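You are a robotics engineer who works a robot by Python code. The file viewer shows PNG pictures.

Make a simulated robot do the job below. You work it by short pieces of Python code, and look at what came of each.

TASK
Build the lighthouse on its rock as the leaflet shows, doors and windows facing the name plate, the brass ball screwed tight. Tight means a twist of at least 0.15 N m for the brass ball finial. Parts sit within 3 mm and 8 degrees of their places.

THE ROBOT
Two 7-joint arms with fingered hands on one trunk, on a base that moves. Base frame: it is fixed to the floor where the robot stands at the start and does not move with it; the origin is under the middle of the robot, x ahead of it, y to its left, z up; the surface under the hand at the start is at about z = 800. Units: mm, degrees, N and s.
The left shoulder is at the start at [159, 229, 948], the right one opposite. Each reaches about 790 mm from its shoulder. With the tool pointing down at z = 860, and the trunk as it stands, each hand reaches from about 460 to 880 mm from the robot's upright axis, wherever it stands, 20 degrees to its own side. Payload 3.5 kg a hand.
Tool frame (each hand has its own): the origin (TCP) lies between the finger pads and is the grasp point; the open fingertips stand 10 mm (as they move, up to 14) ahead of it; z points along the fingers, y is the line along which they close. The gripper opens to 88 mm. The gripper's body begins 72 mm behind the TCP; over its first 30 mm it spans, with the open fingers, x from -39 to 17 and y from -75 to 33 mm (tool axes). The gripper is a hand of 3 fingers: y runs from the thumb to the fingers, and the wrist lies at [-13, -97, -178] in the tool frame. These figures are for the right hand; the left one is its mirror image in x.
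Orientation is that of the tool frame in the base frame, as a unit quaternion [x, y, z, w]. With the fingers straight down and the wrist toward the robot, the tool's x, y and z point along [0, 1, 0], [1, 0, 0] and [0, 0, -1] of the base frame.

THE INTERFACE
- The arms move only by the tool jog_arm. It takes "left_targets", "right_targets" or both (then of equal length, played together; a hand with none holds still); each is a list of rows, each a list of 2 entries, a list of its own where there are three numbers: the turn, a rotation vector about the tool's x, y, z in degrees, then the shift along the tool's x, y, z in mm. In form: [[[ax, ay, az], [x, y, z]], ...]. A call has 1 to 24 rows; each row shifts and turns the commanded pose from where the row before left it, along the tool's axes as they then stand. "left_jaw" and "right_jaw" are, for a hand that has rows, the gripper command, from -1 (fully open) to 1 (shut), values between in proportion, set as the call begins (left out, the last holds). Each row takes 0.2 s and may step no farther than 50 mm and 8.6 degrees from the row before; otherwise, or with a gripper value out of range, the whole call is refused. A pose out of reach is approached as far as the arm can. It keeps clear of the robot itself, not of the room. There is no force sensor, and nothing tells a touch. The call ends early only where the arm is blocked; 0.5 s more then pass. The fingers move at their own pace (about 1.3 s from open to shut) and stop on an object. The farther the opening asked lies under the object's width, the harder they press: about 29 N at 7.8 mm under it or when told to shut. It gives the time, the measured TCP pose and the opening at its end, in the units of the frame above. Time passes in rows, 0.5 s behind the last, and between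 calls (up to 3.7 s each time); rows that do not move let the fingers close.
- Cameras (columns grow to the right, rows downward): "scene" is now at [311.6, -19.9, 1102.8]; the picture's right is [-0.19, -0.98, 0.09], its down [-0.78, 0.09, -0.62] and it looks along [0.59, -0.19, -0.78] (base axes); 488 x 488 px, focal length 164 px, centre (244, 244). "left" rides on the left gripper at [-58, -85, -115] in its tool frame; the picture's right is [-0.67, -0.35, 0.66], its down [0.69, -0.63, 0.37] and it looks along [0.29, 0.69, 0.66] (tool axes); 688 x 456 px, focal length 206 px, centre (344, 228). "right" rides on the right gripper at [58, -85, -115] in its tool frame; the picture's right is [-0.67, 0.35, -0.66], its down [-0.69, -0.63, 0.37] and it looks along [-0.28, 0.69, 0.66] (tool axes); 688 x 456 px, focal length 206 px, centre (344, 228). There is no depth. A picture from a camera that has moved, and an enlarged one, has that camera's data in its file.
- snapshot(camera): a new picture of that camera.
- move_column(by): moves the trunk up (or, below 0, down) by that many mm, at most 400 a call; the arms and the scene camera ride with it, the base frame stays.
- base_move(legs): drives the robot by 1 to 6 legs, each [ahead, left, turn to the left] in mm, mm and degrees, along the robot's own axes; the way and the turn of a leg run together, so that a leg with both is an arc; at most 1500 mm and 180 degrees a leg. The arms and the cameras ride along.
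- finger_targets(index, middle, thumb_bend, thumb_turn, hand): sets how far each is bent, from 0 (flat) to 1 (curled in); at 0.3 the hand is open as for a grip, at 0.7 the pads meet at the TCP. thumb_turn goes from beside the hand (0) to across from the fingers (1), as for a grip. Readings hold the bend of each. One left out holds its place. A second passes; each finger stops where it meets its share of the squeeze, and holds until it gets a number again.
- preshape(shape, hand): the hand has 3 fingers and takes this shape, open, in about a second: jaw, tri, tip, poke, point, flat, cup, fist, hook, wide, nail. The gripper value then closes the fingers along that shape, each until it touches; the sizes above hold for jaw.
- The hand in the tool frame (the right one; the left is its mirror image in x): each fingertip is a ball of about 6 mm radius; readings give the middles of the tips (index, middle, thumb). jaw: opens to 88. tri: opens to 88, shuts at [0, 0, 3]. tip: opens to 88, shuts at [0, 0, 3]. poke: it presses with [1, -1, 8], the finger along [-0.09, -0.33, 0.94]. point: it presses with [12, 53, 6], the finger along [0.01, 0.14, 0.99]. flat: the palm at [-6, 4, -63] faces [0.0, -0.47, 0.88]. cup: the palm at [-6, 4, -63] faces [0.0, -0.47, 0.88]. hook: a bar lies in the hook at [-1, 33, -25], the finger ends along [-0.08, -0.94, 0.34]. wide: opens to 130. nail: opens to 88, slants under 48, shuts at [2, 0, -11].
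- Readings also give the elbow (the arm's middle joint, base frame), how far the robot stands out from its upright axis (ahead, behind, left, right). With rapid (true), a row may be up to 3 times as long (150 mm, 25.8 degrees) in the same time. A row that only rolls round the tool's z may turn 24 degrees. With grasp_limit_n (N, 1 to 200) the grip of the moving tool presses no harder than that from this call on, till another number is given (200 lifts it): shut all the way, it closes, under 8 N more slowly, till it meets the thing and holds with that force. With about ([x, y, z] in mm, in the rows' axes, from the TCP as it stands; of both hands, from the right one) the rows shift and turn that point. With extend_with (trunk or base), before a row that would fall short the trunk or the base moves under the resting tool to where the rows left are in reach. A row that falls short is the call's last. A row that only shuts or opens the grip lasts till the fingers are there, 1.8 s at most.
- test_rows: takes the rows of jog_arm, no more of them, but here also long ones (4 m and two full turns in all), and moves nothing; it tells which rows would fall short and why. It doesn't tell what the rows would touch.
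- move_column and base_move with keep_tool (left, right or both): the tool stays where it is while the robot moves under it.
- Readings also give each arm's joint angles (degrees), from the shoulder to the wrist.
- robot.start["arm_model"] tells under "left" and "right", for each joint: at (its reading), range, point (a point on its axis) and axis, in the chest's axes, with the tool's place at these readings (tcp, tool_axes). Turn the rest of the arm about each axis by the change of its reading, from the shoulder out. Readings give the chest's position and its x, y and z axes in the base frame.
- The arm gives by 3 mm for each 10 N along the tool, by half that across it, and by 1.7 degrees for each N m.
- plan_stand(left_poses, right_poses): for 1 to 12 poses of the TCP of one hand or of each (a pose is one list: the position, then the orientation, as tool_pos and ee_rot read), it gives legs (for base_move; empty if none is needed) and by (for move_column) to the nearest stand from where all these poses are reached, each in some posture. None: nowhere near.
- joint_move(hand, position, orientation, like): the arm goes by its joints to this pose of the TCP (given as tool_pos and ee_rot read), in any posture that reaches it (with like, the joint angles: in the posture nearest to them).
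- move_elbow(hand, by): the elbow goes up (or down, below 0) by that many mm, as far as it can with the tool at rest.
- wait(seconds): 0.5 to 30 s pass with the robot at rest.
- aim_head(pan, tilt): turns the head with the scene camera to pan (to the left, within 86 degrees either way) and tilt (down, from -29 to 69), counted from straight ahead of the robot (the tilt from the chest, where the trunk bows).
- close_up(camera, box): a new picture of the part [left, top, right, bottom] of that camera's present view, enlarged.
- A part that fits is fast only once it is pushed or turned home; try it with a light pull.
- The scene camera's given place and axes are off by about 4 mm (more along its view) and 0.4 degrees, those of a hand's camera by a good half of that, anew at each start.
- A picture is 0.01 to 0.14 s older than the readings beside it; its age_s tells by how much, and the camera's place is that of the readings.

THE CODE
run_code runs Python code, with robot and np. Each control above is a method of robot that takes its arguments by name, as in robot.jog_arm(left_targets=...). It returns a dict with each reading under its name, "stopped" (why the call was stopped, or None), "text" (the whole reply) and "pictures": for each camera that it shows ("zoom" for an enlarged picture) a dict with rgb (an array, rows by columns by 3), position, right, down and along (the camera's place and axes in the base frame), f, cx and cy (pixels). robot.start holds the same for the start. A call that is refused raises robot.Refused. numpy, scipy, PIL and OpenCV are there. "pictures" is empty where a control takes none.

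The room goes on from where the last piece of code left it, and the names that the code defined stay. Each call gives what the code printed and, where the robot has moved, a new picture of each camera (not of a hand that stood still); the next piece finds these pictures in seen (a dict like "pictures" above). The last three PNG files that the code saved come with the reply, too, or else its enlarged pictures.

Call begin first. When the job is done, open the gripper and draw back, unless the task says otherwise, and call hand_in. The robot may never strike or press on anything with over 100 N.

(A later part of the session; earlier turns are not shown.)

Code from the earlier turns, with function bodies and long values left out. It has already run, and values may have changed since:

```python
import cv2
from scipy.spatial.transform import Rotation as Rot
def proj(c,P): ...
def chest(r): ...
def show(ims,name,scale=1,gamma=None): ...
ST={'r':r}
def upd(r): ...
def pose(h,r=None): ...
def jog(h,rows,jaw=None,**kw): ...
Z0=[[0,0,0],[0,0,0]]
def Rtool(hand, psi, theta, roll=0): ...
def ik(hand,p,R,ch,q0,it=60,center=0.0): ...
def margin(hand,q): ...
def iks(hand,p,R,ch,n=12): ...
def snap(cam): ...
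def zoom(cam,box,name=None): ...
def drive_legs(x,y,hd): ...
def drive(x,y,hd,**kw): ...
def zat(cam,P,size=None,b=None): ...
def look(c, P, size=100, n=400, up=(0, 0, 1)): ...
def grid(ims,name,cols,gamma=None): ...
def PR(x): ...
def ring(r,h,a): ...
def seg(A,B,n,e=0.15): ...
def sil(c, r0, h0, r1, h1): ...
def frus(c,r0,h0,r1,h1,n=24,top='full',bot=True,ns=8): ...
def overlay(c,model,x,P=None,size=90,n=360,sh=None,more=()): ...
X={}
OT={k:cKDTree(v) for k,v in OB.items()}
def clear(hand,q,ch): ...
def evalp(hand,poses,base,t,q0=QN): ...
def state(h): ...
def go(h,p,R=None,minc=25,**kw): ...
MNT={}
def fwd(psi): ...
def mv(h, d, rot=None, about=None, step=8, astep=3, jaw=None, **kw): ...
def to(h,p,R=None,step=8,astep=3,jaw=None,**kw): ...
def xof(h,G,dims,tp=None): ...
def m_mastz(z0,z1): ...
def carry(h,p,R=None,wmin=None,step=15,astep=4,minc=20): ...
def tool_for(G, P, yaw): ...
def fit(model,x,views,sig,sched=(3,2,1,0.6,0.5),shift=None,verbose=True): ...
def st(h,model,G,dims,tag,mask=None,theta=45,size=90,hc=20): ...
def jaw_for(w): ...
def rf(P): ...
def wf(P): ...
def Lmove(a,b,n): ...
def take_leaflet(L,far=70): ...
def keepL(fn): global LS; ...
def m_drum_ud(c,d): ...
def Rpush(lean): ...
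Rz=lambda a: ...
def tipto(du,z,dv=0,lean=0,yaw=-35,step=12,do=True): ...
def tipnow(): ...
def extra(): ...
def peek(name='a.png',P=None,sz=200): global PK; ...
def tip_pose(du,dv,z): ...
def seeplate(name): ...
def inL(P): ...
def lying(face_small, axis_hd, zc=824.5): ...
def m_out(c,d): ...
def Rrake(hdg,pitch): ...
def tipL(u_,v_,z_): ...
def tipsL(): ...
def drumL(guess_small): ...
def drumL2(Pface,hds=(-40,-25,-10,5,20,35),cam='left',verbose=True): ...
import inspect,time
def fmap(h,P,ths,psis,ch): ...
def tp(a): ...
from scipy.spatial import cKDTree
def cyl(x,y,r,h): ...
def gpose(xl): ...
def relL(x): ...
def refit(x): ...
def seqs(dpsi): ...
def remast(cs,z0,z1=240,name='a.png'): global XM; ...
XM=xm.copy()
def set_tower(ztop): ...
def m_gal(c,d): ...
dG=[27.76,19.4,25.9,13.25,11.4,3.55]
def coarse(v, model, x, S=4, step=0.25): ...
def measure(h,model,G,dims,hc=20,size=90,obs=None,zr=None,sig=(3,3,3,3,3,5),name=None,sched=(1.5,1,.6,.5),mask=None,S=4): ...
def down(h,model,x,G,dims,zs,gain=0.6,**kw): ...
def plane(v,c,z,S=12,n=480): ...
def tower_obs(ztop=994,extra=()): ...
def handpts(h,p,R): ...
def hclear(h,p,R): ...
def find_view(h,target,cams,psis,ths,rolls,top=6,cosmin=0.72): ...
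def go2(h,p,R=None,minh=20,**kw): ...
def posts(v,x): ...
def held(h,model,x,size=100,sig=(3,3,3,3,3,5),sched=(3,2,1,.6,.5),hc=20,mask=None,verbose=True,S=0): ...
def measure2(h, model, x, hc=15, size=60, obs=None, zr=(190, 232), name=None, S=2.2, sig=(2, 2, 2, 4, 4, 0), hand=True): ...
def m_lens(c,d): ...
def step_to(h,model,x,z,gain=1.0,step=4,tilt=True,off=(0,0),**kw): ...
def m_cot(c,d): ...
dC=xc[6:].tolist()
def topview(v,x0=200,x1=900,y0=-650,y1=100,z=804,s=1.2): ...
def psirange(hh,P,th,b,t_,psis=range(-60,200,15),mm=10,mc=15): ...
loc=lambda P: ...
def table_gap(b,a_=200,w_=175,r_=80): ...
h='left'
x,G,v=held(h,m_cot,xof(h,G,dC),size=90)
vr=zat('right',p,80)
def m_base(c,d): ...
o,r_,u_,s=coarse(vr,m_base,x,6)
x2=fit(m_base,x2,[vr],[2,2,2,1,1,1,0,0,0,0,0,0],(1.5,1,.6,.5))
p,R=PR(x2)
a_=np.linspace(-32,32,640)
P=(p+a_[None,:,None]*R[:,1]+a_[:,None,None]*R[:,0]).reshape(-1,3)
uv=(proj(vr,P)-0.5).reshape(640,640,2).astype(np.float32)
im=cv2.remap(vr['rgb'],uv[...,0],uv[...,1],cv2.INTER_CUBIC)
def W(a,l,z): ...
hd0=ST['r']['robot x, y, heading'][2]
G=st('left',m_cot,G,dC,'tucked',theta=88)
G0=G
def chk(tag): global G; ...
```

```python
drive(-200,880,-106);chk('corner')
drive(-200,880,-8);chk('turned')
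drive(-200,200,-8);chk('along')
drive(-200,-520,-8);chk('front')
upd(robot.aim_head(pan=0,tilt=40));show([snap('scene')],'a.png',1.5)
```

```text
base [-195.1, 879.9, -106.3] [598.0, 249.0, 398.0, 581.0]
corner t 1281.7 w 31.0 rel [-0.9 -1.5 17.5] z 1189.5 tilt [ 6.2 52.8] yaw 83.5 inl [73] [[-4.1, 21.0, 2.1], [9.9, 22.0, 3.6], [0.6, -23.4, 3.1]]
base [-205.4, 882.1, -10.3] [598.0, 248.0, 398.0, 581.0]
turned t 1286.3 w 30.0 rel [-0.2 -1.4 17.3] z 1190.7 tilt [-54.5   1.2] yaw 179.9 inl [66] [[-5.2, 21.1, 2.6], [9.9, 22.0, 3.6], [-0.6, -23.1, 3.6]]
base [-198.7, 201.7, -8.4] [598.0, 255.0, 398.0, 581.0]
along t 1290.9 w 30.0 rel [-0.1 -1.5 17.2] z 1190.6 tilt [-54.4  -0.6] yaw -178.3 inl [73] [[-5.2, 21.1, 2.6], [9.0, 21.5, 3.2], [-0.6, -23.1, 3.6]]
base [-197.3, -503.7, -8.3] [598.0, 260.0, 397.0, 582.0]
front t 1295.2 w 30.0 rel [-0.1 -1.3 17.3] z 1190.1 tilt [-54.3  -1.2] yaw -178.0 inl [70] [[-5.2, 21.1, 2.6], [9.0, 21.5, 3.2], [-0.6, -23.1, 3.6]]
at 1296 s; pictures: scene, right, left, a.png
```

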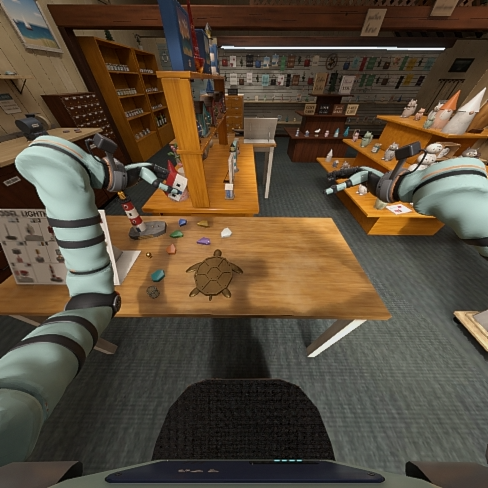

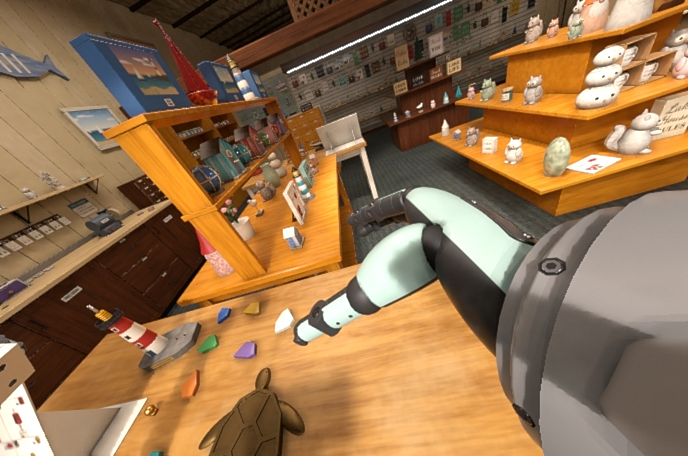

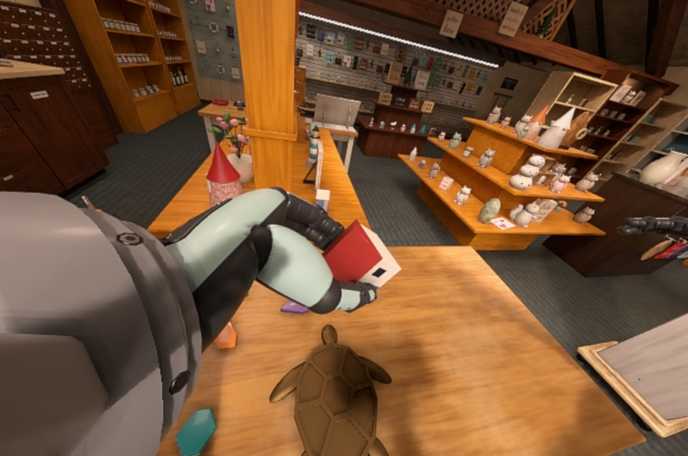

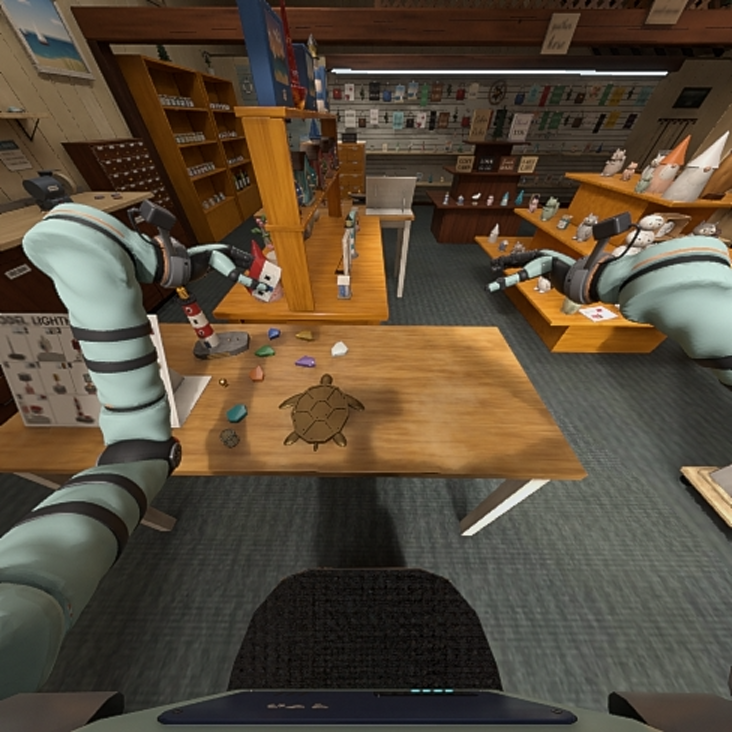

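```python
print(rf(snap('scene')['position']))
sv={k:OT.pop(k) for k in ('roof','glass','ball')}
def stand(y_,hd_,gap=28):
    x_=60
    while table_gap(np.array([x_,y_,hd_]))<gap: x_-=3
    return (x_,y_,hd_)
for b in [stand(-150,10),stand(-250,20),stand(-170,22),stand(-100,22),stand(-220,35),stand(-140,35)]:
    print(b)
    for t_ in (240,):
        print('  mast85',psirange('right',[XM[0],XM[1],1085],85,b,t_,range(0,200,15)),'mast45',psirange('right',[XM[0],XM[1],1085],45,b,t_,range(-30,170,15)))
        print('  roof',psirange('right',[307.5,-63.6,812],88,b,t_,range(-60,200,20)),'glass',psirange('right',[296.7,-218.8,824],85,b,t_,range(-60,200,20)))
OT.update(sv)
```

```text
[ 135.4    3.8 1398. ]
(-33, -150, 10)
  mast85 [] mast45 [30, 45, 60, 75, 90, 105]
  roof [80, 100, 140, 160, 180] glass [60, 180]
(-57, -250, 20)
  mast85 [] mast45 [45, 60, 75, 90]
  roof [100, 120, 140, 160, 180] glass [80, 100, 160, 180]
(-45, -170, 22)
  mast85 [75, 90, 105, 120, 135] mast45 [15, 30, 45, 60, 75, 90, 105, 120]
  roof [80, 100, 140, 160, 180] glass [180]
(-33, -100, 22)
  mast85 [30, 45, 60, 75, 90, 105, 120, 135, 150] mast45 [0, 15, 30, 45, 60, 75, 90, 105, 120]
  roof [80, 100, 160, 180] glass []
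(-54, -220, 35)
  mast85 [60, 75, 90, 105, 120, 135, 150] mast45 [15, 30, 45, 60, 75, 90, 105, 120]
  roof [80, 100, 140, 160, 180] glass [-60, -40, -20, 0, 20, 40]
(-39, -140, 35)
  mast85 [30, 45, 60, 75, 90, 105, 120, 135, 150, 165] mast45 [0, 15, 30, 45, 60, 75, 90, 105, 120, 135]
  roof [80, 100, 180] glass [-60, -40, -20]
at 1296 s; pictures: none, as the robot has not moved
```

```python
drive(-95,-520,-8);chk('closer')
carry('left',[470,-335,1050],Rtool('left',-90,70),step=20,astep=4)
carry('left',*tool_for(G,[470,-335,850],180),step=20,astep=4);chk('over')
b=zoom('scene',[60,190,260,340]);im=topview(b,250,750,-550,-100,z=803,s=1.6)
for a_ in ([-21,-27],[21,-27],[21,27],[-21,27]): cv2.circle(im,(int((-100+335-a_[1])*1.6),int((750-470-a_[0])*1.6)),3,(0,255,0),-1)
show([im],'a.png')
```

```text
base [-91.8, -519.0, -8.3] [602.0, 252.0, 397.0, 581.0]
closer t 1298.0 w 30.0 rel [-0.1 -1.3 17.3] z 1188.6 tilt [-54.5  -0.9] yaw -177.9 inl [71] [[-5.2, 21.1, 2.6], [9.0, 21.5, 3.2], [-0.6, -23.1, 3.6]]
left at [ 466.9 -334.2 1052.5] err [-3.1  0.8  2.5] [ 0.1 -0.  -0. ] w 30.0 q [38.8, 32.2, 7.4, 112.3, 84.7, -127.9, 81.5] (125, 'glass')
left at [ 471.5 -335.5  867.2] err [ 0.3  0.1 -0.2] [-0.1  0.1  0.2] w 30.0 q [24.9, 25.5, -8.8, 103.7, 43.9, -99.7, 58.6] (98, 'table')
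over t 1302.5 w 30.0 rel [-0.1 -1.3 17.5] z 849.3 tilt [-0.2  0.5] yaw -180.1 inl [70] [[-5.2, 21.1, 2.6], [9.0, 21.5, 3.2], [-0.6, -23.1, 3.6]]
at 1303 s; pictures: scene, right, left, a.png
```

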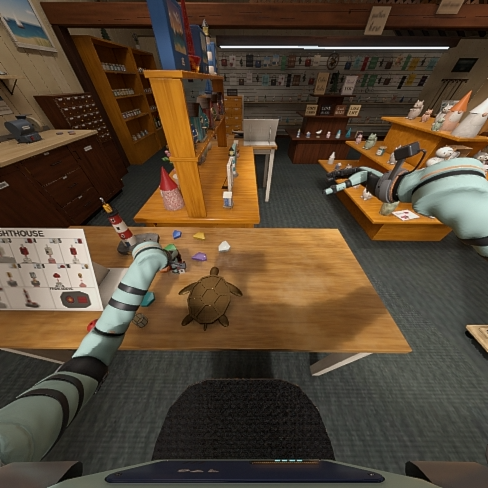

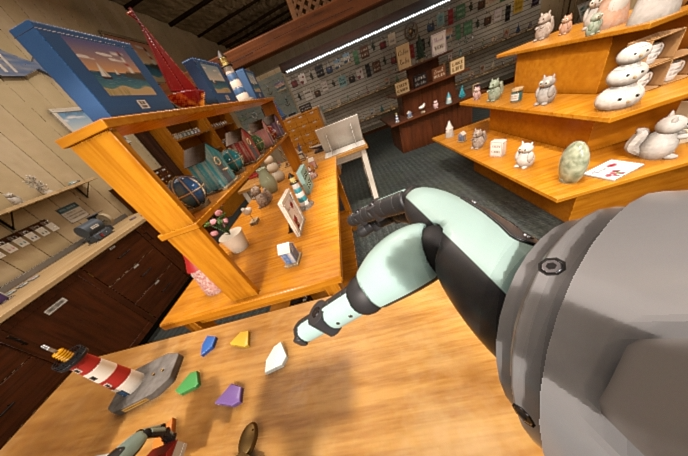

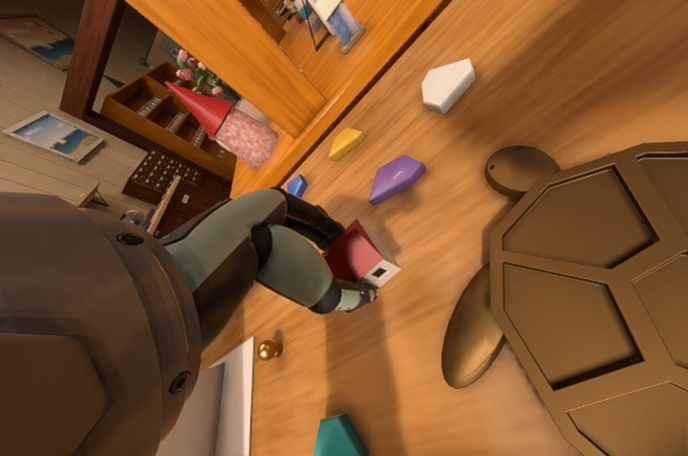

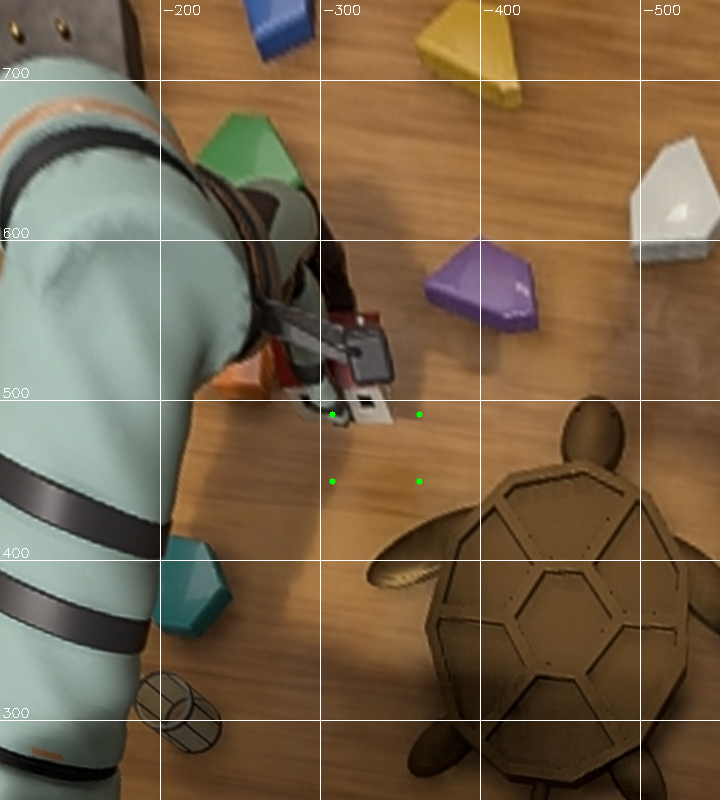

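```python
to('left',*tool_for(G,[478,-327,807],180),step=8);G=st('left',m_cot,G,dC,'low',theta=88);x=ST['gv'][1]
mv('left',[0,0,800.3-x[2]],step=2)
jog('left',[Z0],jaw=jaw_for(58));mv('left',[0,0,55],step=8)
OT['cottage']=cKDTree(np.array(cyl(478,-327,32,44)))
go('left',[400,-290,960],Rtool('left',-85,70),step=20,jaw=-1);upd(robot.wait(seconds=0.5))
vs=[zat(c,[478,-327,820],90) for c in ('left','right')]
x0=np.r_[478,-327,800.8,0,0,180,dC];o,r_,u_,s=coarse(vs[0],m_cot,x0,6);x0[:3]+=o[0]*r_+o[1]*u_
xc=fit(m_cot,x0,vs[:1],[3,3,1,0,0,3]+[0]*6,(2,1,.6,.5));X['cot']=xc
v=zat('left',[296.7,-218.8,818],70)
show([overlay(vs[0],m_cot,xc,size=110,n=450),look(v,[296.7,-218.8,818],60,450)],'a.png',1,0.8)
```

```text
left at [ 479.5 -328.6  823.8] err [ 0.4 -1.  -0.7] [ 0.1 -0.2 -0.1] w 30.0 q [23.3, 26.1, -11.3, 97.1, 38.1, -87.8, 54.4] (69, 'gems')
low t 1304.3 w 30.0 rel [-0.1 -1.4 17.4] z 806.3 tilt [ 0.1 -0.2] yaw 180.1 inl [71] [[-5.2, 21.1, 2.6], [9.0, 21.5, 3.2], [-0.6, -23.1, 3.6]]
left at [ 400.5 -291.4  959.4] err [ 0.5 -1.4 -0.6] rot err [ 0.1  0.  -0.2] w 86.4 q [15.2, 29.7, 11.6, 125.0, 73.4, -114.0, 72.1] elbow [87.3, -151.7, 940.8]
   clearance (128, 'table')
[476.97, -329.14, 799.08, 0.0, 0.0, 180.24, 18.85, 25.74, 27.76, 20.59, 27.2, 43.25] sd [0.16, 0.05, 0.26, 0.12] inl [87] of 98 rms 0.09
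at 1311 s; pictures: scene, left, a.png
```

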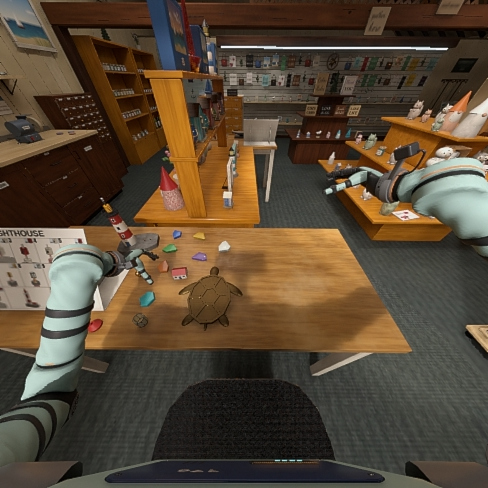

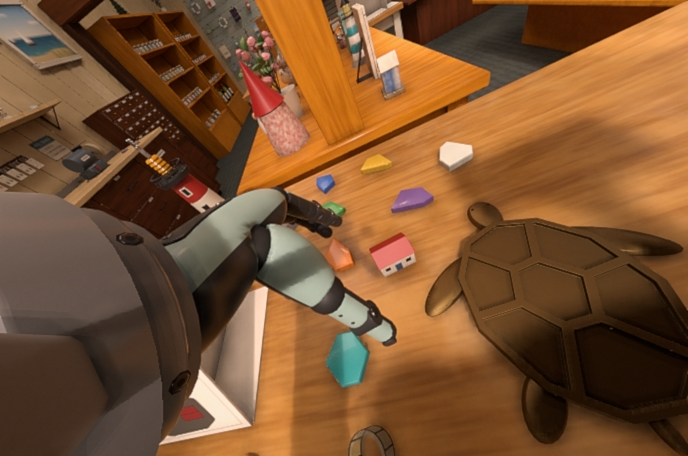

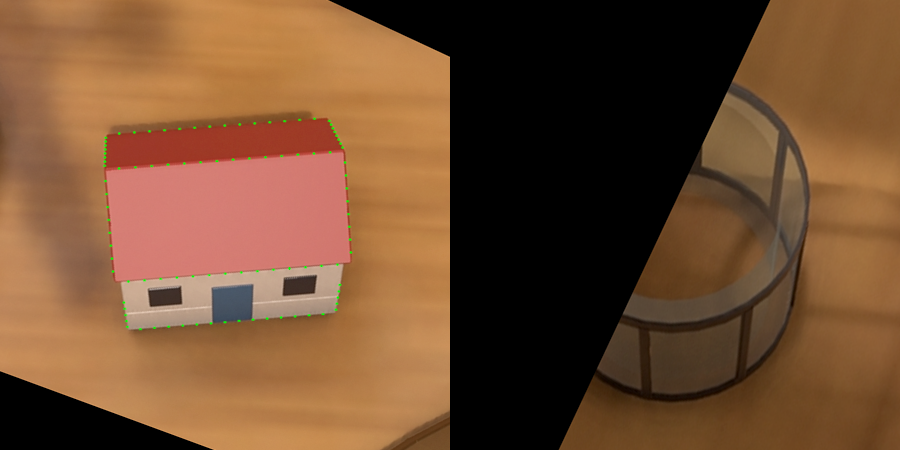

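```python
go2('left',[380,-170,950],Rtool('left',-70,55),step=20);upd(robot.wait(seconds=0.5))
PP={'glass':np.array([296.7,-218.8,818]),'roof':np.array([307.5,-63.6,810]),'ball':np.array([497.8,-151.5,816])}
VW={k:[zat('left',p,60)] for k,p in PP.items()};print(VW['roof'][0]['position'])
go2('left',[370,-120,1100],Rtool('left',-70,35),step=25)
for k,p in PP.items(): VW[k].append(zat('scene',p,60))
grid([look(VW[k][i],PP[k],60,420)['rgb'] for i in (0,1) for k in PP],'a.png',3,0.8)
```

```text
left at [ 379.3 -169.8  948. ] err [-0.7  0.2 -2. ] rot err [-0.4  0.1  0.3] w 86.4 q [2.3, 26.5, 34.6, 120.3, 79.9, -99.7, 61.6] elbow [12.7, -140.4, 929.5]
   clearance (98, 'leaflet')
[ 291.7 -183.7 1076.7]
left at [ 370.6 -121.6 1101.5] err [ 0.6 -1.6  1.5] rot err [ 0.2 -0.1 -0.2] w 86.4 q [4.0, 44.2, 50.0, 114.3, 111.0, -101.1, 75.0] elbow [31.4, -66.6, 987.2]
   clearance (174, 'leaflet')
at 1315 s; pictures: scene, left, a.png
```

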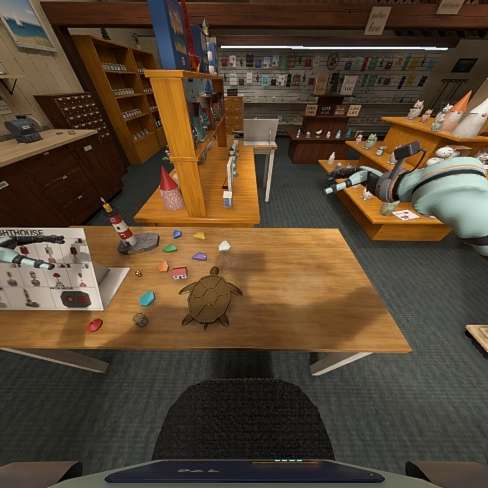

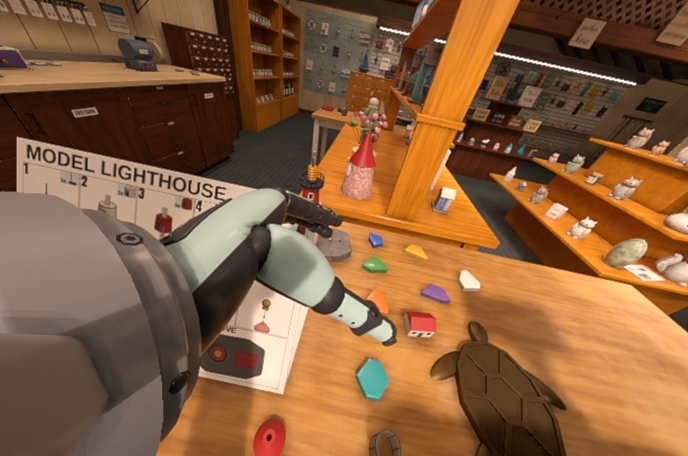

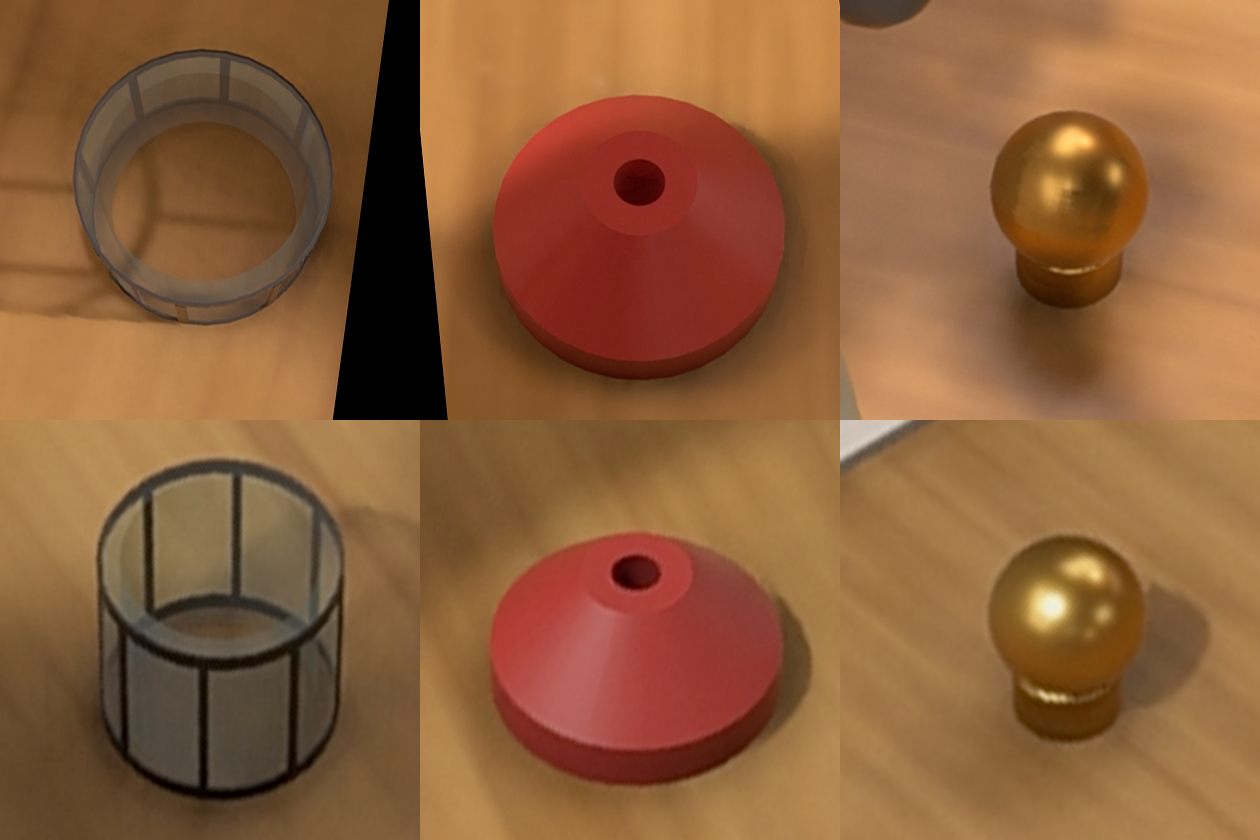

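```python
def m_glass(c,d):
    r,h=d[:2];return frus(c,r,0,r,h,top='far',n=30,ns=14)
def m_roof(c,d):
    R,e,rt,H,rh=d[:5];A=np.linspace(0,2*np.pi,16,endpoint=False);a0,da=sil(c,R,0,R,e)
    E=[ring(R,0,a0+np.linspace(-da,da,26)*0.97),ring(R,e,a0+np.linspace(-da,da,16)*0.9)]
    for s in(-1,1): a=a0+s*da;E.append(seg([R*np.cos(a),R*np.sin(a),0],[R*np.cos(a),R*np.sin(a),e],5))
    za=e+(H-e)*R/(R-rt);k=(za-c[2])*(R-rt)/(H-e)/np.hypot(c[0],c[1])
    if k>-0.97:
        db=np.arccos(min(k,1));E.append(ring(rt,H,a0+np.pi+np.linspace(-1,1,10)*(np.pi-db)))
        for s in(-1,1):
            a=a0+s*db;E.append(seg([R*np.cos(a),R*np.sin(a),e],[rt*np.cos(a),rt*np.sin(a),H],12))
            if db>da+0.1: E.append(ring(R,e,a0+s*np.linspace(da,db,8)))
    else: E.append(ring(R,e,a0+np.pi+np.linspace(-1,1,30)*(np.pi-da)))
    if c[2]>H+0.15*np.hypot(c[0],c[1]): E+=[ring(rh,H,A),ring(rt,H,a0+np.linspace(-1.3,1.3,8))]
    return E
def m_ball(c,d):
    r,zc,rn,hn=d[:4];C=np.array([0,0,zc]);a=c-C;D=np.linalg.norm(a);a/=D;u=np.cross([0,0,1],a);u/=np.linalg.norm(u);w=np.cross(a,u)
    A=np.linspace(-0.75,np.pi+0.75,40);rr=r*np.sqrt(1-(r/D)**2);P=C+a*r*r/D+rr*(np.cos(A)[:,None]*u+np.sin(A)[:,None]*w);T=-np.sin(A)[:,None]*u+np.cos(A)[:,None]*w
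    E=[(P,T)];a0,da=sil(c,rn,0,rn,hn);Q=[ring(rn,0,a0+np.linspace(-da,da,18)*0.97)]
    for s in(-1,1): b=a0+s*da;Q.append(seg([rn*np.cos(b),rn*np.sin(b),0],[rn*np.cos(b),rn*np.sin(b),hn],7))
    return E+Q
for m_ in (m_glass,m_roof,m_ball): m_.round=True;m_.S=3
def cfit(model,x,vs,sig,S=5,shift=0.8):
    x=np.array(x,float);A=[np.diag([0.2,0.2,3])];b=[np.zeros(3)];os_=[]
    for v in vs:
        o,r,u,s=coarse(v,model,x,S);k=0.3 if v['cam']=='scene' else 1;A+=[r[None]/k,u[None]/k];b+=[[o[0]/k],[o[1]/k]];os_.append((o[0]*r+o[1]*u,r,u))
    d=np.linalg.lstsq(np.vstack(A),np.concatenate(b),rcond=None)[0];x[:3]+=d
    v2=[v if v['cam']=='scene' else dict(v,position=v['position']-(o-(d@r)*r-(d@u)*u)) for v,(o,r,u) in zip(vs,os_)]
    x=fit(model,x,v2,sig,(1.5,1,.6,.5,.4),shift=shift);ST['cv']=[dict(v,position=v['position']+s) for v,s in zip(v2,ST['sh'])];return x
ims=[]
X['glass']=cfit(m_glass,[296.7,-218.8,800.8,0,0,0,17.2,31],VW['glass'],[2,2,.3,0,0,0,1,3]);ims+=[overlay(v,m_glass,X['glass'],size=60,n=400) for v in ST['cv']]
X['roof']=cfit(m_roof,[307.5,-63.6,800.8,0,0,0,20.7,7.5,7.8,21.5,3.55],VW['roof'],[2,2,.3,0,0,0,1,2,1,2,.3]);ims+=[overlay(v,m_roof,X['roof'],size=60,n=400) for v in ST['cv']]
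X['ball']=cfit(m_ball,[497.8,-151.5,800.8,0,0,0,10.8,19,7.6,7],VW['ball'],[2,2,.3,0,0,0,1,2,1,0]);ims+=[overlay(v,m_ball,X['ball'],size=60,n=400) for v in ST['cv']]
grid(ims[::2]+ims[1::2],'a.png',3,0.8)
```

```text
[298.89, -218.53, 801.03, 0.0, 0.0, 0.0, 17.55, 31.95] sd [0.18, 0.21, 0.28, 0.04, 0.19] inl [79, 74] of 88 rms 0.08
[307.93, -64.58, 800.77, 0.0, 0.0, 0.0, 20.88, 7.76, 7.91, 21.84, 3.47] sd [0.19, 0.28, 0.29, 0.04, 0.11, 0.05, 0.11, 0.05] inl [103, 122] of 106 rms 0.06
[499.51, -153.27, 800.87, 0.0, 0.0, 0.0, 11.15, 18.03, 7.77, 7.0] sd [0.27, 0.24, 0.29, 0.03, 0.12, 0.05] inl [67, 67] of 72 rms 0.08
at 1315 s; pictures: a.png
```

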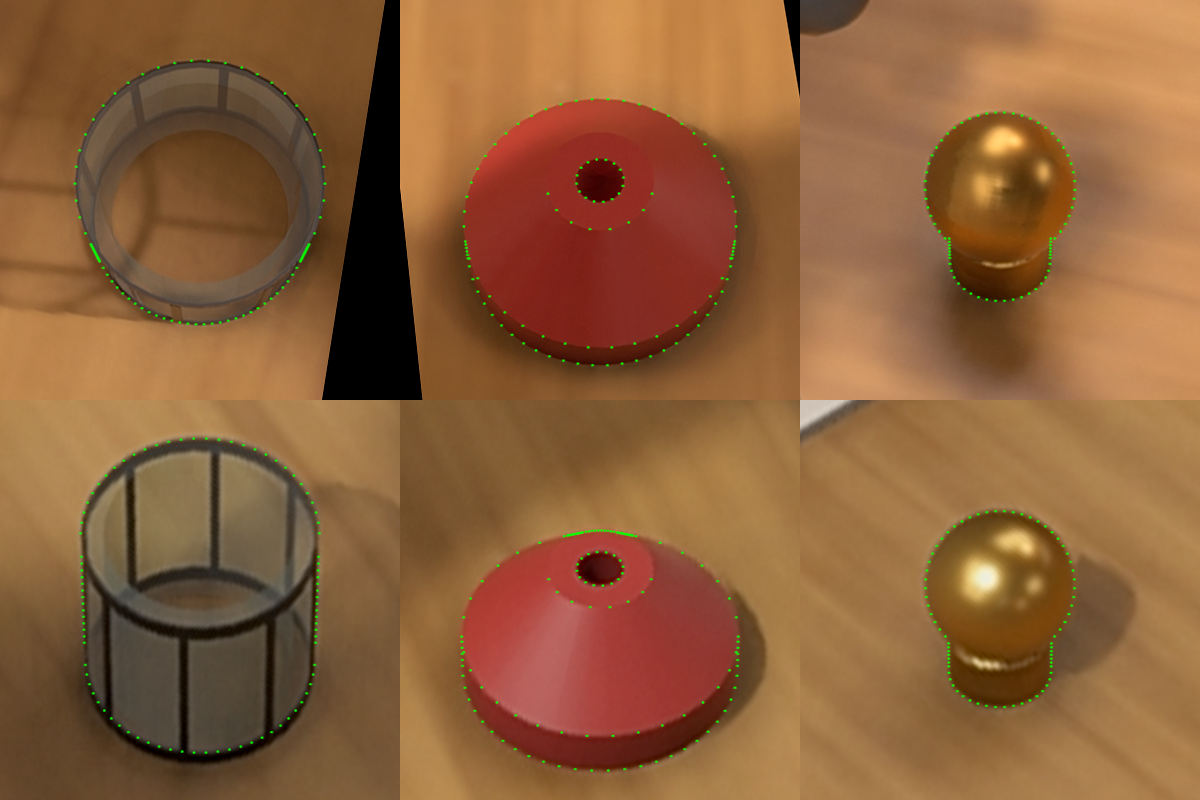

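```python
X['glass']=cfit(m_glass,np.r_[X['glass'][:2]-[1,0.5],800.8,0,0,0,17.5,34],VW['glass'],[2,2,.3,0,0,0,1,1],S=1.0)
dGl=X['glass'][6:].tolist();dRo=X['roof'][6:].tolist();dB=X['ball'][6:].tolist()
i1=overlay(ST['cv'][1],m_glass,X['glass'],size=60,n=400);show([i1],'a.png')
go2('left',W(480,300,1200),Rtool('left',-80,30),step=25)
drive(-200,-420,-8);drive(-200,-420,35);drive(-190,-246,35)
upd(robot.move_column(by=-28));upd(robot.aim_head(pan=-30,tilt=38))
bb=ST['r']['robot x, y, heading'];print(bb,ST['r']['trunk travel left (down, up)'],state('left'),state('right'),pose('right')[0],pose('left')[0])
for ps in (60,80,100):
    o=evalp('right',[(X['glass'][:3]+[0,0,27],Rtool('right',ps,87)),([590,-175,860],Rtool('right',ps,87))],bb,240,q0=ST['r']['right_joint angles'])
    print(ps,[(a[0].astype(int).tolist(),a[1],a[2]) for a in o])
```

```text
[297.6, -220.1, 800.77, 0.0, 0.0, 0.0, 17.43, 34.98] sd [0.18, 0.21, 0.28, 0.04, 0.18] inl [80, 83] of 88 rms 0.07
left at [ 426.7 -291.  1198.5] err [ 0.5  0.3 -1.5] rot err [ 0.1 -0.1  0.1] w 86.4 q [28.7, 53.4, 23.7, 118.6, 104.3, -94.6, 97.6] elbow [147.3, -72.2, 1046.1]
   clearance (197, 'table')
base [-195.3, -416.3, -8.1] [598.0, 254.0, 549.0, 579.0]
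base [-200.1, -426.1, 34.6] [598.0, 238.0, 549.0, 580.0]
base [-191.0, -244.0, 34.5] [599.0, 263.0, 550.0, 579.0]
[-191.0, -244.3, 34.4] [-240.0, 215.0] (493, 'table') (199, 'leaflet') [ 378.4 -113.7 1184.1] [  33.   274.6 1172.2]
60 [([13, -7, -3, 119, 5, -130, 101], 16, (44, 'glass')), ([64, 19, 7, 37, 7, -90, 91], 35, (-1, 'leaflet'))]
80 [([16, 31, -23, 125, 49, -137, 127], 19, (44, 'glass')), ([59, 36, -26, 49, 43, -82, 83], 48, (11, 'leaflet'))]
100 [([21, 53, -34, 128, 50, -109, 115], 15, (44, 'glass')), ([58, 43, -34, 52, 57, -68, 60], 51, (20, 'leaflet'))]
at 1327 s; pictures: scene, right, left, a.png
```

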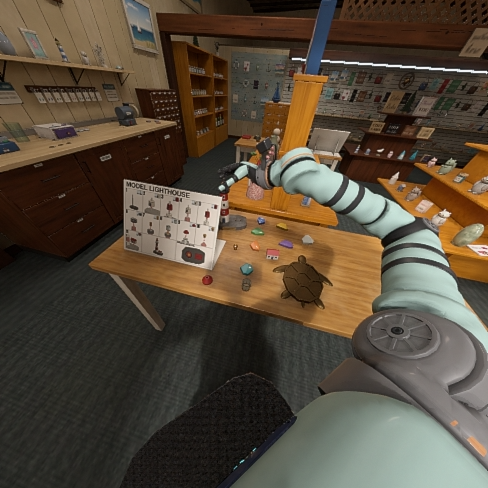

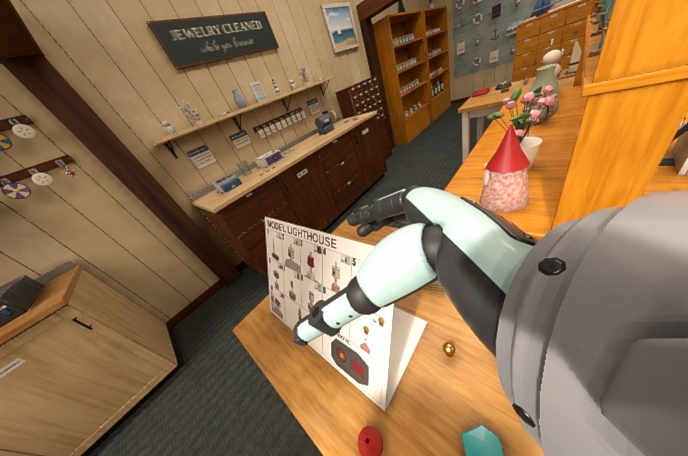

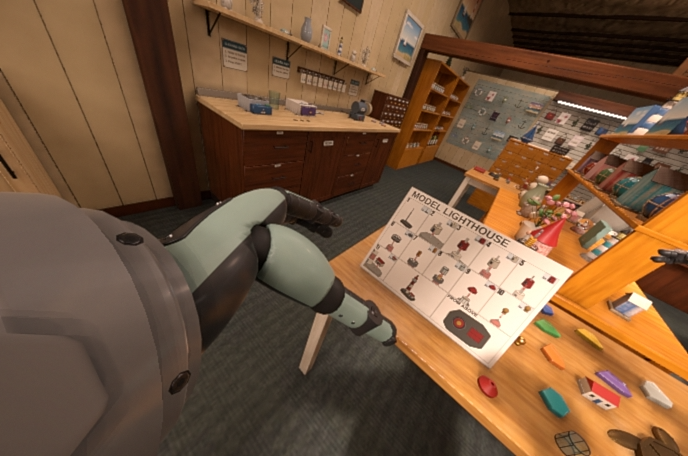

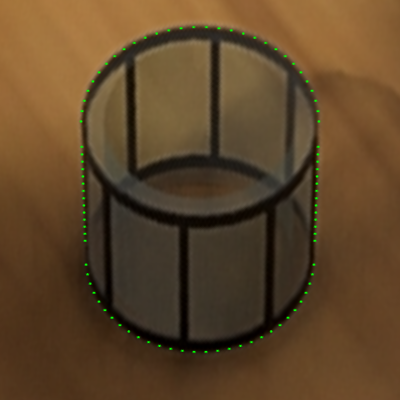

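```python
go2('right',W(520,-330,1200),Rtool('right',100,35),step=25)
M=(-42,-142,34.5);print(table_gap(np.array(M)))
drive(*M);bb=ST['r']['robot x, y, heading'];print(table_gap(np.array(bb)),ST['r']['stopped'])
upd(robot.aim_head(pan=-32,tilt=35))
ch=chest(ST['r']);t_,Mx=MNT['left'];out=[]
for P in [(400,150,1190),(450,200,1190),(450,130,1190),(380,230,1190),(480,170,1190)]:
  for ps in (-110,-90,-70,-50):
    for th_ in (15,30):
        R=Rtool('left',ps,th_);c=np.array(P)+R@t_;tg=np.array([XM[0],XM[1],1045]);d=(R@Mx).T@(tg-c);dt=R.T@(tg-c)
        q,ok=ik('left',np.array(P,float),R,ch,ST['r']['left_joint angles'],it=40,center=20)
        if ok and margin('left',q)>20 and abs(q[5])<125: out.append((round(np.linalg.norm(tg-c)),P,ps,th_,c.round().tolist(),round(np.degrees(np.arctan2(c[1]-tg[1],c[0]-tg[0]))),(d[:2]/d[2]*206+[344,228]).round().tolist(),int(q[3]),clear('left',q,ch)))
for o in sorted(out): print(o)
```

```text
right at [ 424.3 -222.6 1200.1] err [-0.2  0.2  0.1] rot err [ 0.1 -0.1  0.1] w 85.8 q [25.6, 101.7, -1.6, 109.3, 113.1, -44.3, 84.3] elbow [193.4, -617.7, 1226.3]
   clearance (259, 'leaflet')
30
base [-44.3, -142.1, 34.5] [577.0, 263.0, 606.0, 599.0]
32 None
(472, (480, 170, 1190), -50, 30, [369.0, 167.0, 1298.0], 145, [478.0, 293.0], 89, (182, 'leaflet'))
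(476, (450, 130, 1190), -50, 30, [339.0, 127.0, 1298.0], 152, [455.0, 273.0], 100, (198, 'leaflet'))
(483, (480, 170, 1190), -50, 15, [352.0, 187.0, 1276.0], 144, [438.0, 320.0], 92, (169, 'leaflet'))
(486, (450, 130, 1190), -50, 15, [322.0, 147.0, 1276.0], 151, [420.0, 299.0], 103, (187, 'leaflet'))
(489, (450, 130, 1190), -110, 30, [392.0, 225.0, 1298.0], 136, [324.0, 207.0], 24, (151, 'leaflet'))
(489, (450, 130, 1190), -70, 30, [344.0, 165.0, 1298.0], 147, [411.0, 241.0], 87, (187, 'leaflet'))
(489, (480, 170, 1190), -70, 30, [374.0, 205.0, 1298.0], 140, [431.0, 253.0], 73, (171, 'leaflet'))
(493, (450, 130, 1190), -90, 30, [363.0, 199.0, 1298.0], 142, [368.0, 220.0], 65, (170, 'leaflet'))
(496, (450, 130, 1190), -70, 15, [336.0, 189.0, 1276.0], 145, [384.0, 262.0], 89, (173, 'leaflet'))
(497, (450, 130, 1190), -90, 15, [363.0, 225.0, 1276.0], 139, [346.0, 235.0], 65, (153, 'leaflet'))
(497, (480, 170, 1190), -90, 30, [393.0, 239.0, 1298.0], 135, [388.0, 227.0], 43, (155, 'leaflet'))
(497, (480, 170, 1190), -70, 15, [366.0, 229.0, 1276.0], 138, [401.0, 277.0], 74, (156, 'leaflet'))
(502, (480, 170, 1190), -90, 15, [393.0, 265.0, 1276.0], 133, [364.0, 245.0], 42, (137, 'leaflet'))
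(508, (450, 200, 1190), -50, 30, [339.0, 197.0, 1298.0], 144, [490.0, 288.0], 94, (207, 'leaflet'))
(520, (450, 200, 1190), -50, 15, [322.0, 217.0, 1276.0], 143, [448.0, 317.0], 97, (197, 'leaflet'))
(522, (400, 150, 1190), -50, 30, [289.0, 147.0, 1298.0], 153, [461.0, 262.0], 111, (240, 'leaflet'))
(525, (450, 200, 1190), -70, 30, [344.0, 235.0, 1298.0], 140, [438.0, 246.0], 77, (195, 'leaflet'))
(531, (400, 150, 1190), -110, 15, [350.0, 269.0, 1276.0], 136, [301.0, 202.0], 49, (168, 'leaflet'))
(532, (400, 150, 1190), -110, 30, [342.0, 245.0, 1298.0], 139, [319.0, 195.0], 52, (185, 'leaflet'))
(534, (400, 150, 1190), -50, 15, [272.0, 167.0, 1276.0], 151, [425.0, 289.0], 114, (231, 'leaflet'))
(534, (450, 200, 1190), -90, 30, [363.0, 269.0, 1298.0], 135, [392.0, 219.0], 51, (178, 'leaflet'))
(535, (400, 150, 1190), -70, 30, [294.0, 185.0, 1298.0], 148, [412.0, 229.0], 98, (227, 'leaflet'))
(535, (450, 200, 1190), -70, 15, [336.0, 259.0, 1276.0], 138, [407.0, 272.0], 78, (182, 'leaflet'))
(538, (400, 150, 1190), -90, 30, [313.0, 219.0, 1298.0], 143, [366.0, 208.0], 79, (208, 'leaflet'))
(540, (450, 200, 1190), -90, 15, [363.0, 295.0, 1276.0], 133, [368.0, 239.0], 49, (162, 'leaflet'))
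(542, (400, 150, 1190), -90, 15, [313.0, 245.0, 1276.0], 141, [346.0, 224.0], 78, (194, 'leaflet'))
(543, (400, 150, 1190), -70, 15, [286.0, 209.0, 1276.0], 146, [386.0, 252.0], 99, (216, 'leaflet'))
(574, (380, 230, 1190), -50, 30, [269.0, 227.0, 1298.0], 146, [495.0, 270.0], 107, (267, 'leaflet'))
(588, (380, 230, 1190), -50, 15, [252.0, 247.0, 1276.0], 145, [453.0, 302.0], 109, (260, 'leaflet'))
(590, (380, 230, 1190), -70, 30, [274.0, 265.0, 1298.0], 142, [438.0, 230.0], 91, (254, 'leaflet'))
(597, (380, 230, 1190), -90, 30, [293.0, 299.0, 1298.0], 138, [387.0, 204.0], 69, (234, 'leaflet'))
(602, (380, 230, 1190), -70, 15, [266.0, 289.0, 1276.0], 141, [408.0, 257.0], 91, (245, 'leaflet'))
(605, (380, 230, 1190), -90, 15, [293.0, 325.0, 1276.0], 136, [365.0, 224.0], 68, (221, 'leaflet'))
at 1331 s; pictures: scene, right, left
```

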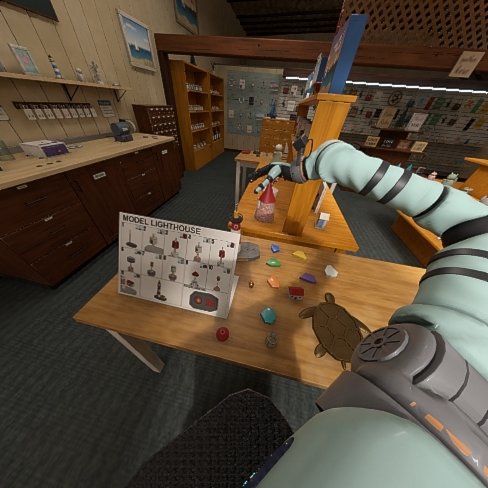

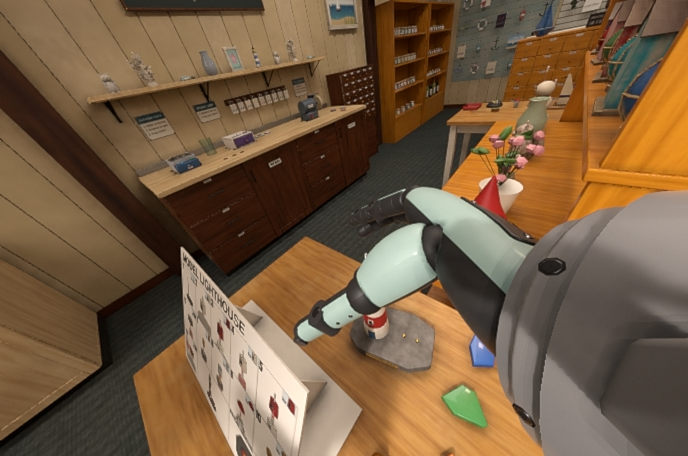

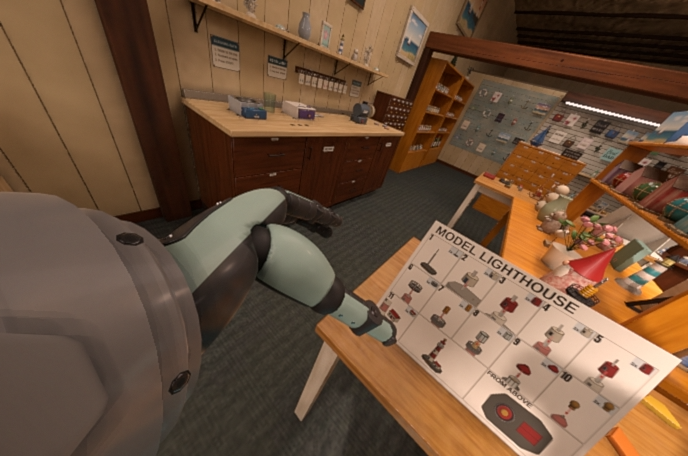

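```python
go2('left',[540,200,1180],Rtool('left',-58,22),step=25);upd(robot.wait(seconds=0.5))
xm=remast(('scene','left'),208)
ch=chest(ST['r'])
for nm,P in (('glass',X['glass'][:3]+[0,0,27]),('roof',X['roof'][:3]+[0,0,11])):
  for ps in (-40,-10,20,50,80,110):
    o=iks('right',P,Rtool('right',ps,88),ch,n=5)
    pl=robot.plan_stand(right_poses=[[*map(float,P),*Rot.from_matrix(Rtool('right',ps,88)).as_quat().tolist()]])
    print(nm,ps,[(q.astype(int).tolist(),int(margin('right',q))) for q in o[:2]],pl.get('legs'),pl.get('by'))
```

```text
left at [ 540.9  200.  1180.9] err [0.9 0.  0.9] rot err [ 0.  -0.1 -0.1] w 86.4 q [81.9, 28.6, -35.1, 64.0, 93.8, -50.9, 72.7] elbow [97.9, 297.0, 1129.6]
   clearance (132, 'leaflet')
[691.26, -61.89, 829.0, 0.0, 0.0, 184.89, 9.77, 2.86, 172.0, 242.0] sd [0.86, 0.14, 2.0] inl [23, 40] of 40 rms 0.11
shift [[-0.  -0.  -0. ]
 [ 0.2  0.1  0. ]] moved [-3.   1.4  0. ]
glass -40 [([74, 67, -98, 129, -111, 97, 29], 14)] [] 0.0
glass -10 [([86, 57, -112, 133, -121, 99, 16], 10)] [] 0.0
glass 20 [([95, 45, -126, 140, -134, 98, 9], 3), ([-13, -20, -15, 138, -5, -152, 139], 2)] [] 100.0
glass 50 [] [] 100.0
glass 80 [] [] 100.0
glass 110 [] [] 100.0
roof -40 [([86, 39, -102, 99, -95, 95, 25], 44), ([76, 40, -89, 100, 140, -108, -87], 23)] [] 0.0
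roof -10 [([93, 32, -109, 103, -104, 100, 7], 37), ([85, 34, -99, 103, 136, -112, -103], 27)] [] 0.0
roof 20 [([89, 30, -105, 110, 126, -114, -116], 33)] [] 0.0
roof 50 [([106, 21, -124, 119, -127, 92, -13], 22), ([-1, -20, -27, 117, -10, -140, 126], 2)] [] -100.0
roof 80 [([-5, -9, -32, 127, -6, -123, 96], 13), ([113, 16, -134, 128, -144, 84, -15], 12)] [] 0.0
roof 110 [([2, 16, -36, 135, 22, -121, 91], 8)] [] 0.0
at 1336 s; pictures: scene, left, a.png
```

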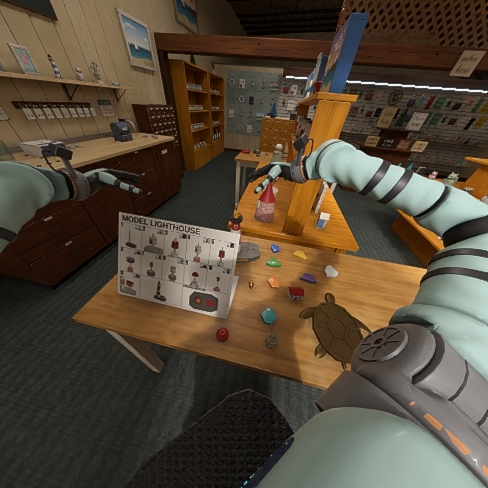

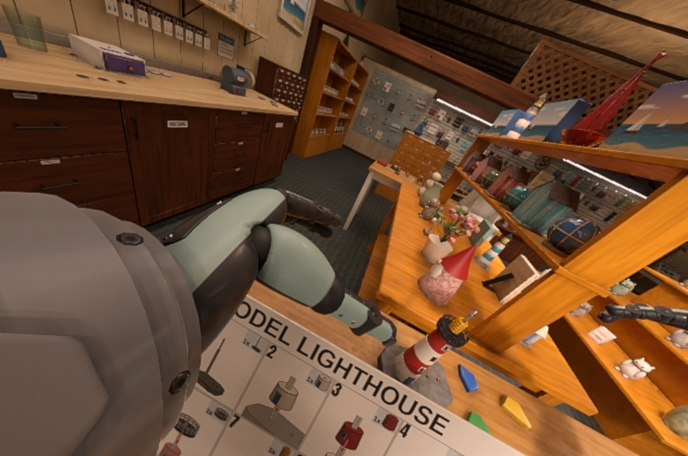

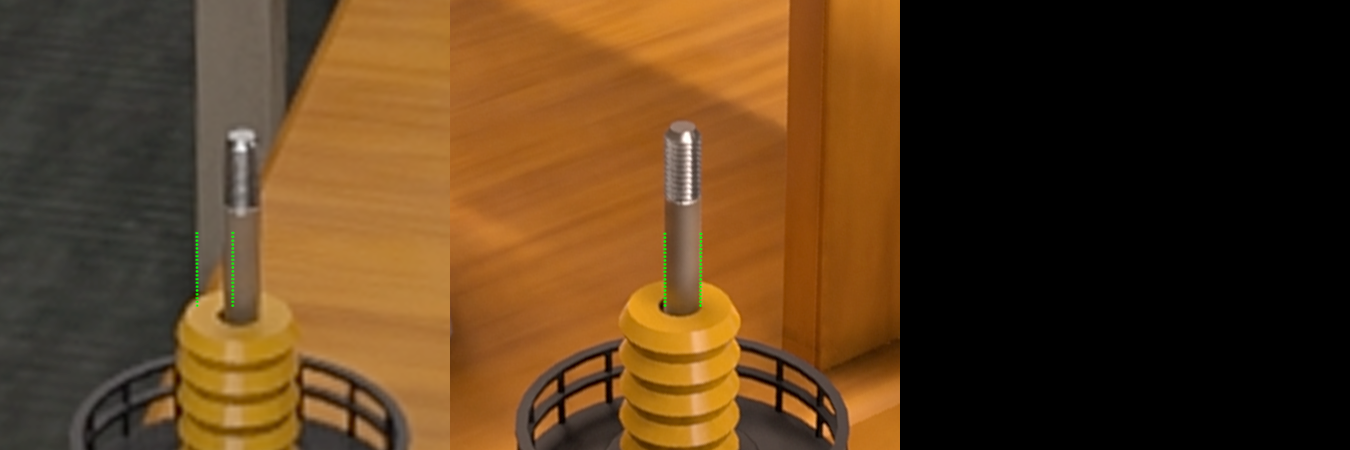

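```python
go2('right',[660,-130,1130],Rtool('right',100,60),step=25)
go2('right',[XM[0],XM[1],1125],Rtool('right',110,87),step=15);upd(robot.wait(seconds=0.5))
vs=[zat(c,[XM[0],XM[1],1020],110) for c in ('scene','left','right')]
XG=cfit(m_gal,np.r_[XM[0],XM[1]-2,995,0,0,0,dG],vs,[3,3,2,0,0,0]+[0]*6,S=4);print([ (v['position']-u['position']).round(1) for v,u in zip(ST['cv'],vs)])
grid([overlay(v,m_gal,XG,XG[:3]+[0,0,50],150,450,more=[(m_mastz(208,240),np.r_[XG[:2],XM[2:]])]) for v in ST['cv']],'a.png',3,0.8)
```

```text
right at [ 658.4 -128.9 1129. ] err [-1.6  1.1 -1. ] rot err [ 0.   0.1 -0.1] w 85.8 q [56.6, 84.1, -26.7, 92.1, 103.0, -76.1, 79.2] elbow [406.0, -452.7, 1182.2]
   clearance (153, 'mast')
right at [ 695.5  -63.4 1125.9] err [ 1.2 -0.1  0.9] rot err [-0.2 -0.2  0.5] w 85.8 q [81.0, 63.4, -41.5, 72.1, 93.1, -99.4, 67.3] elbow [449.6, -330.0, 1191.1]
   clearance (112, 'mast')
[693.39, -66.56, 994.29, 0.0, 0.0, 0.0, 27.76, 19.4, 25.9, 13.25, 11.4, 3.55] sd [0.48, 0.14, 0.32] inl [46, 69, 86] of 108 rms 0.11
[array([0., 0., 0.]), array([-1.1, -1.1, -0.9]), array([ 0.3, -0.2,  0.4])]
at 1340 s; pictures: scene, right, a.png
```

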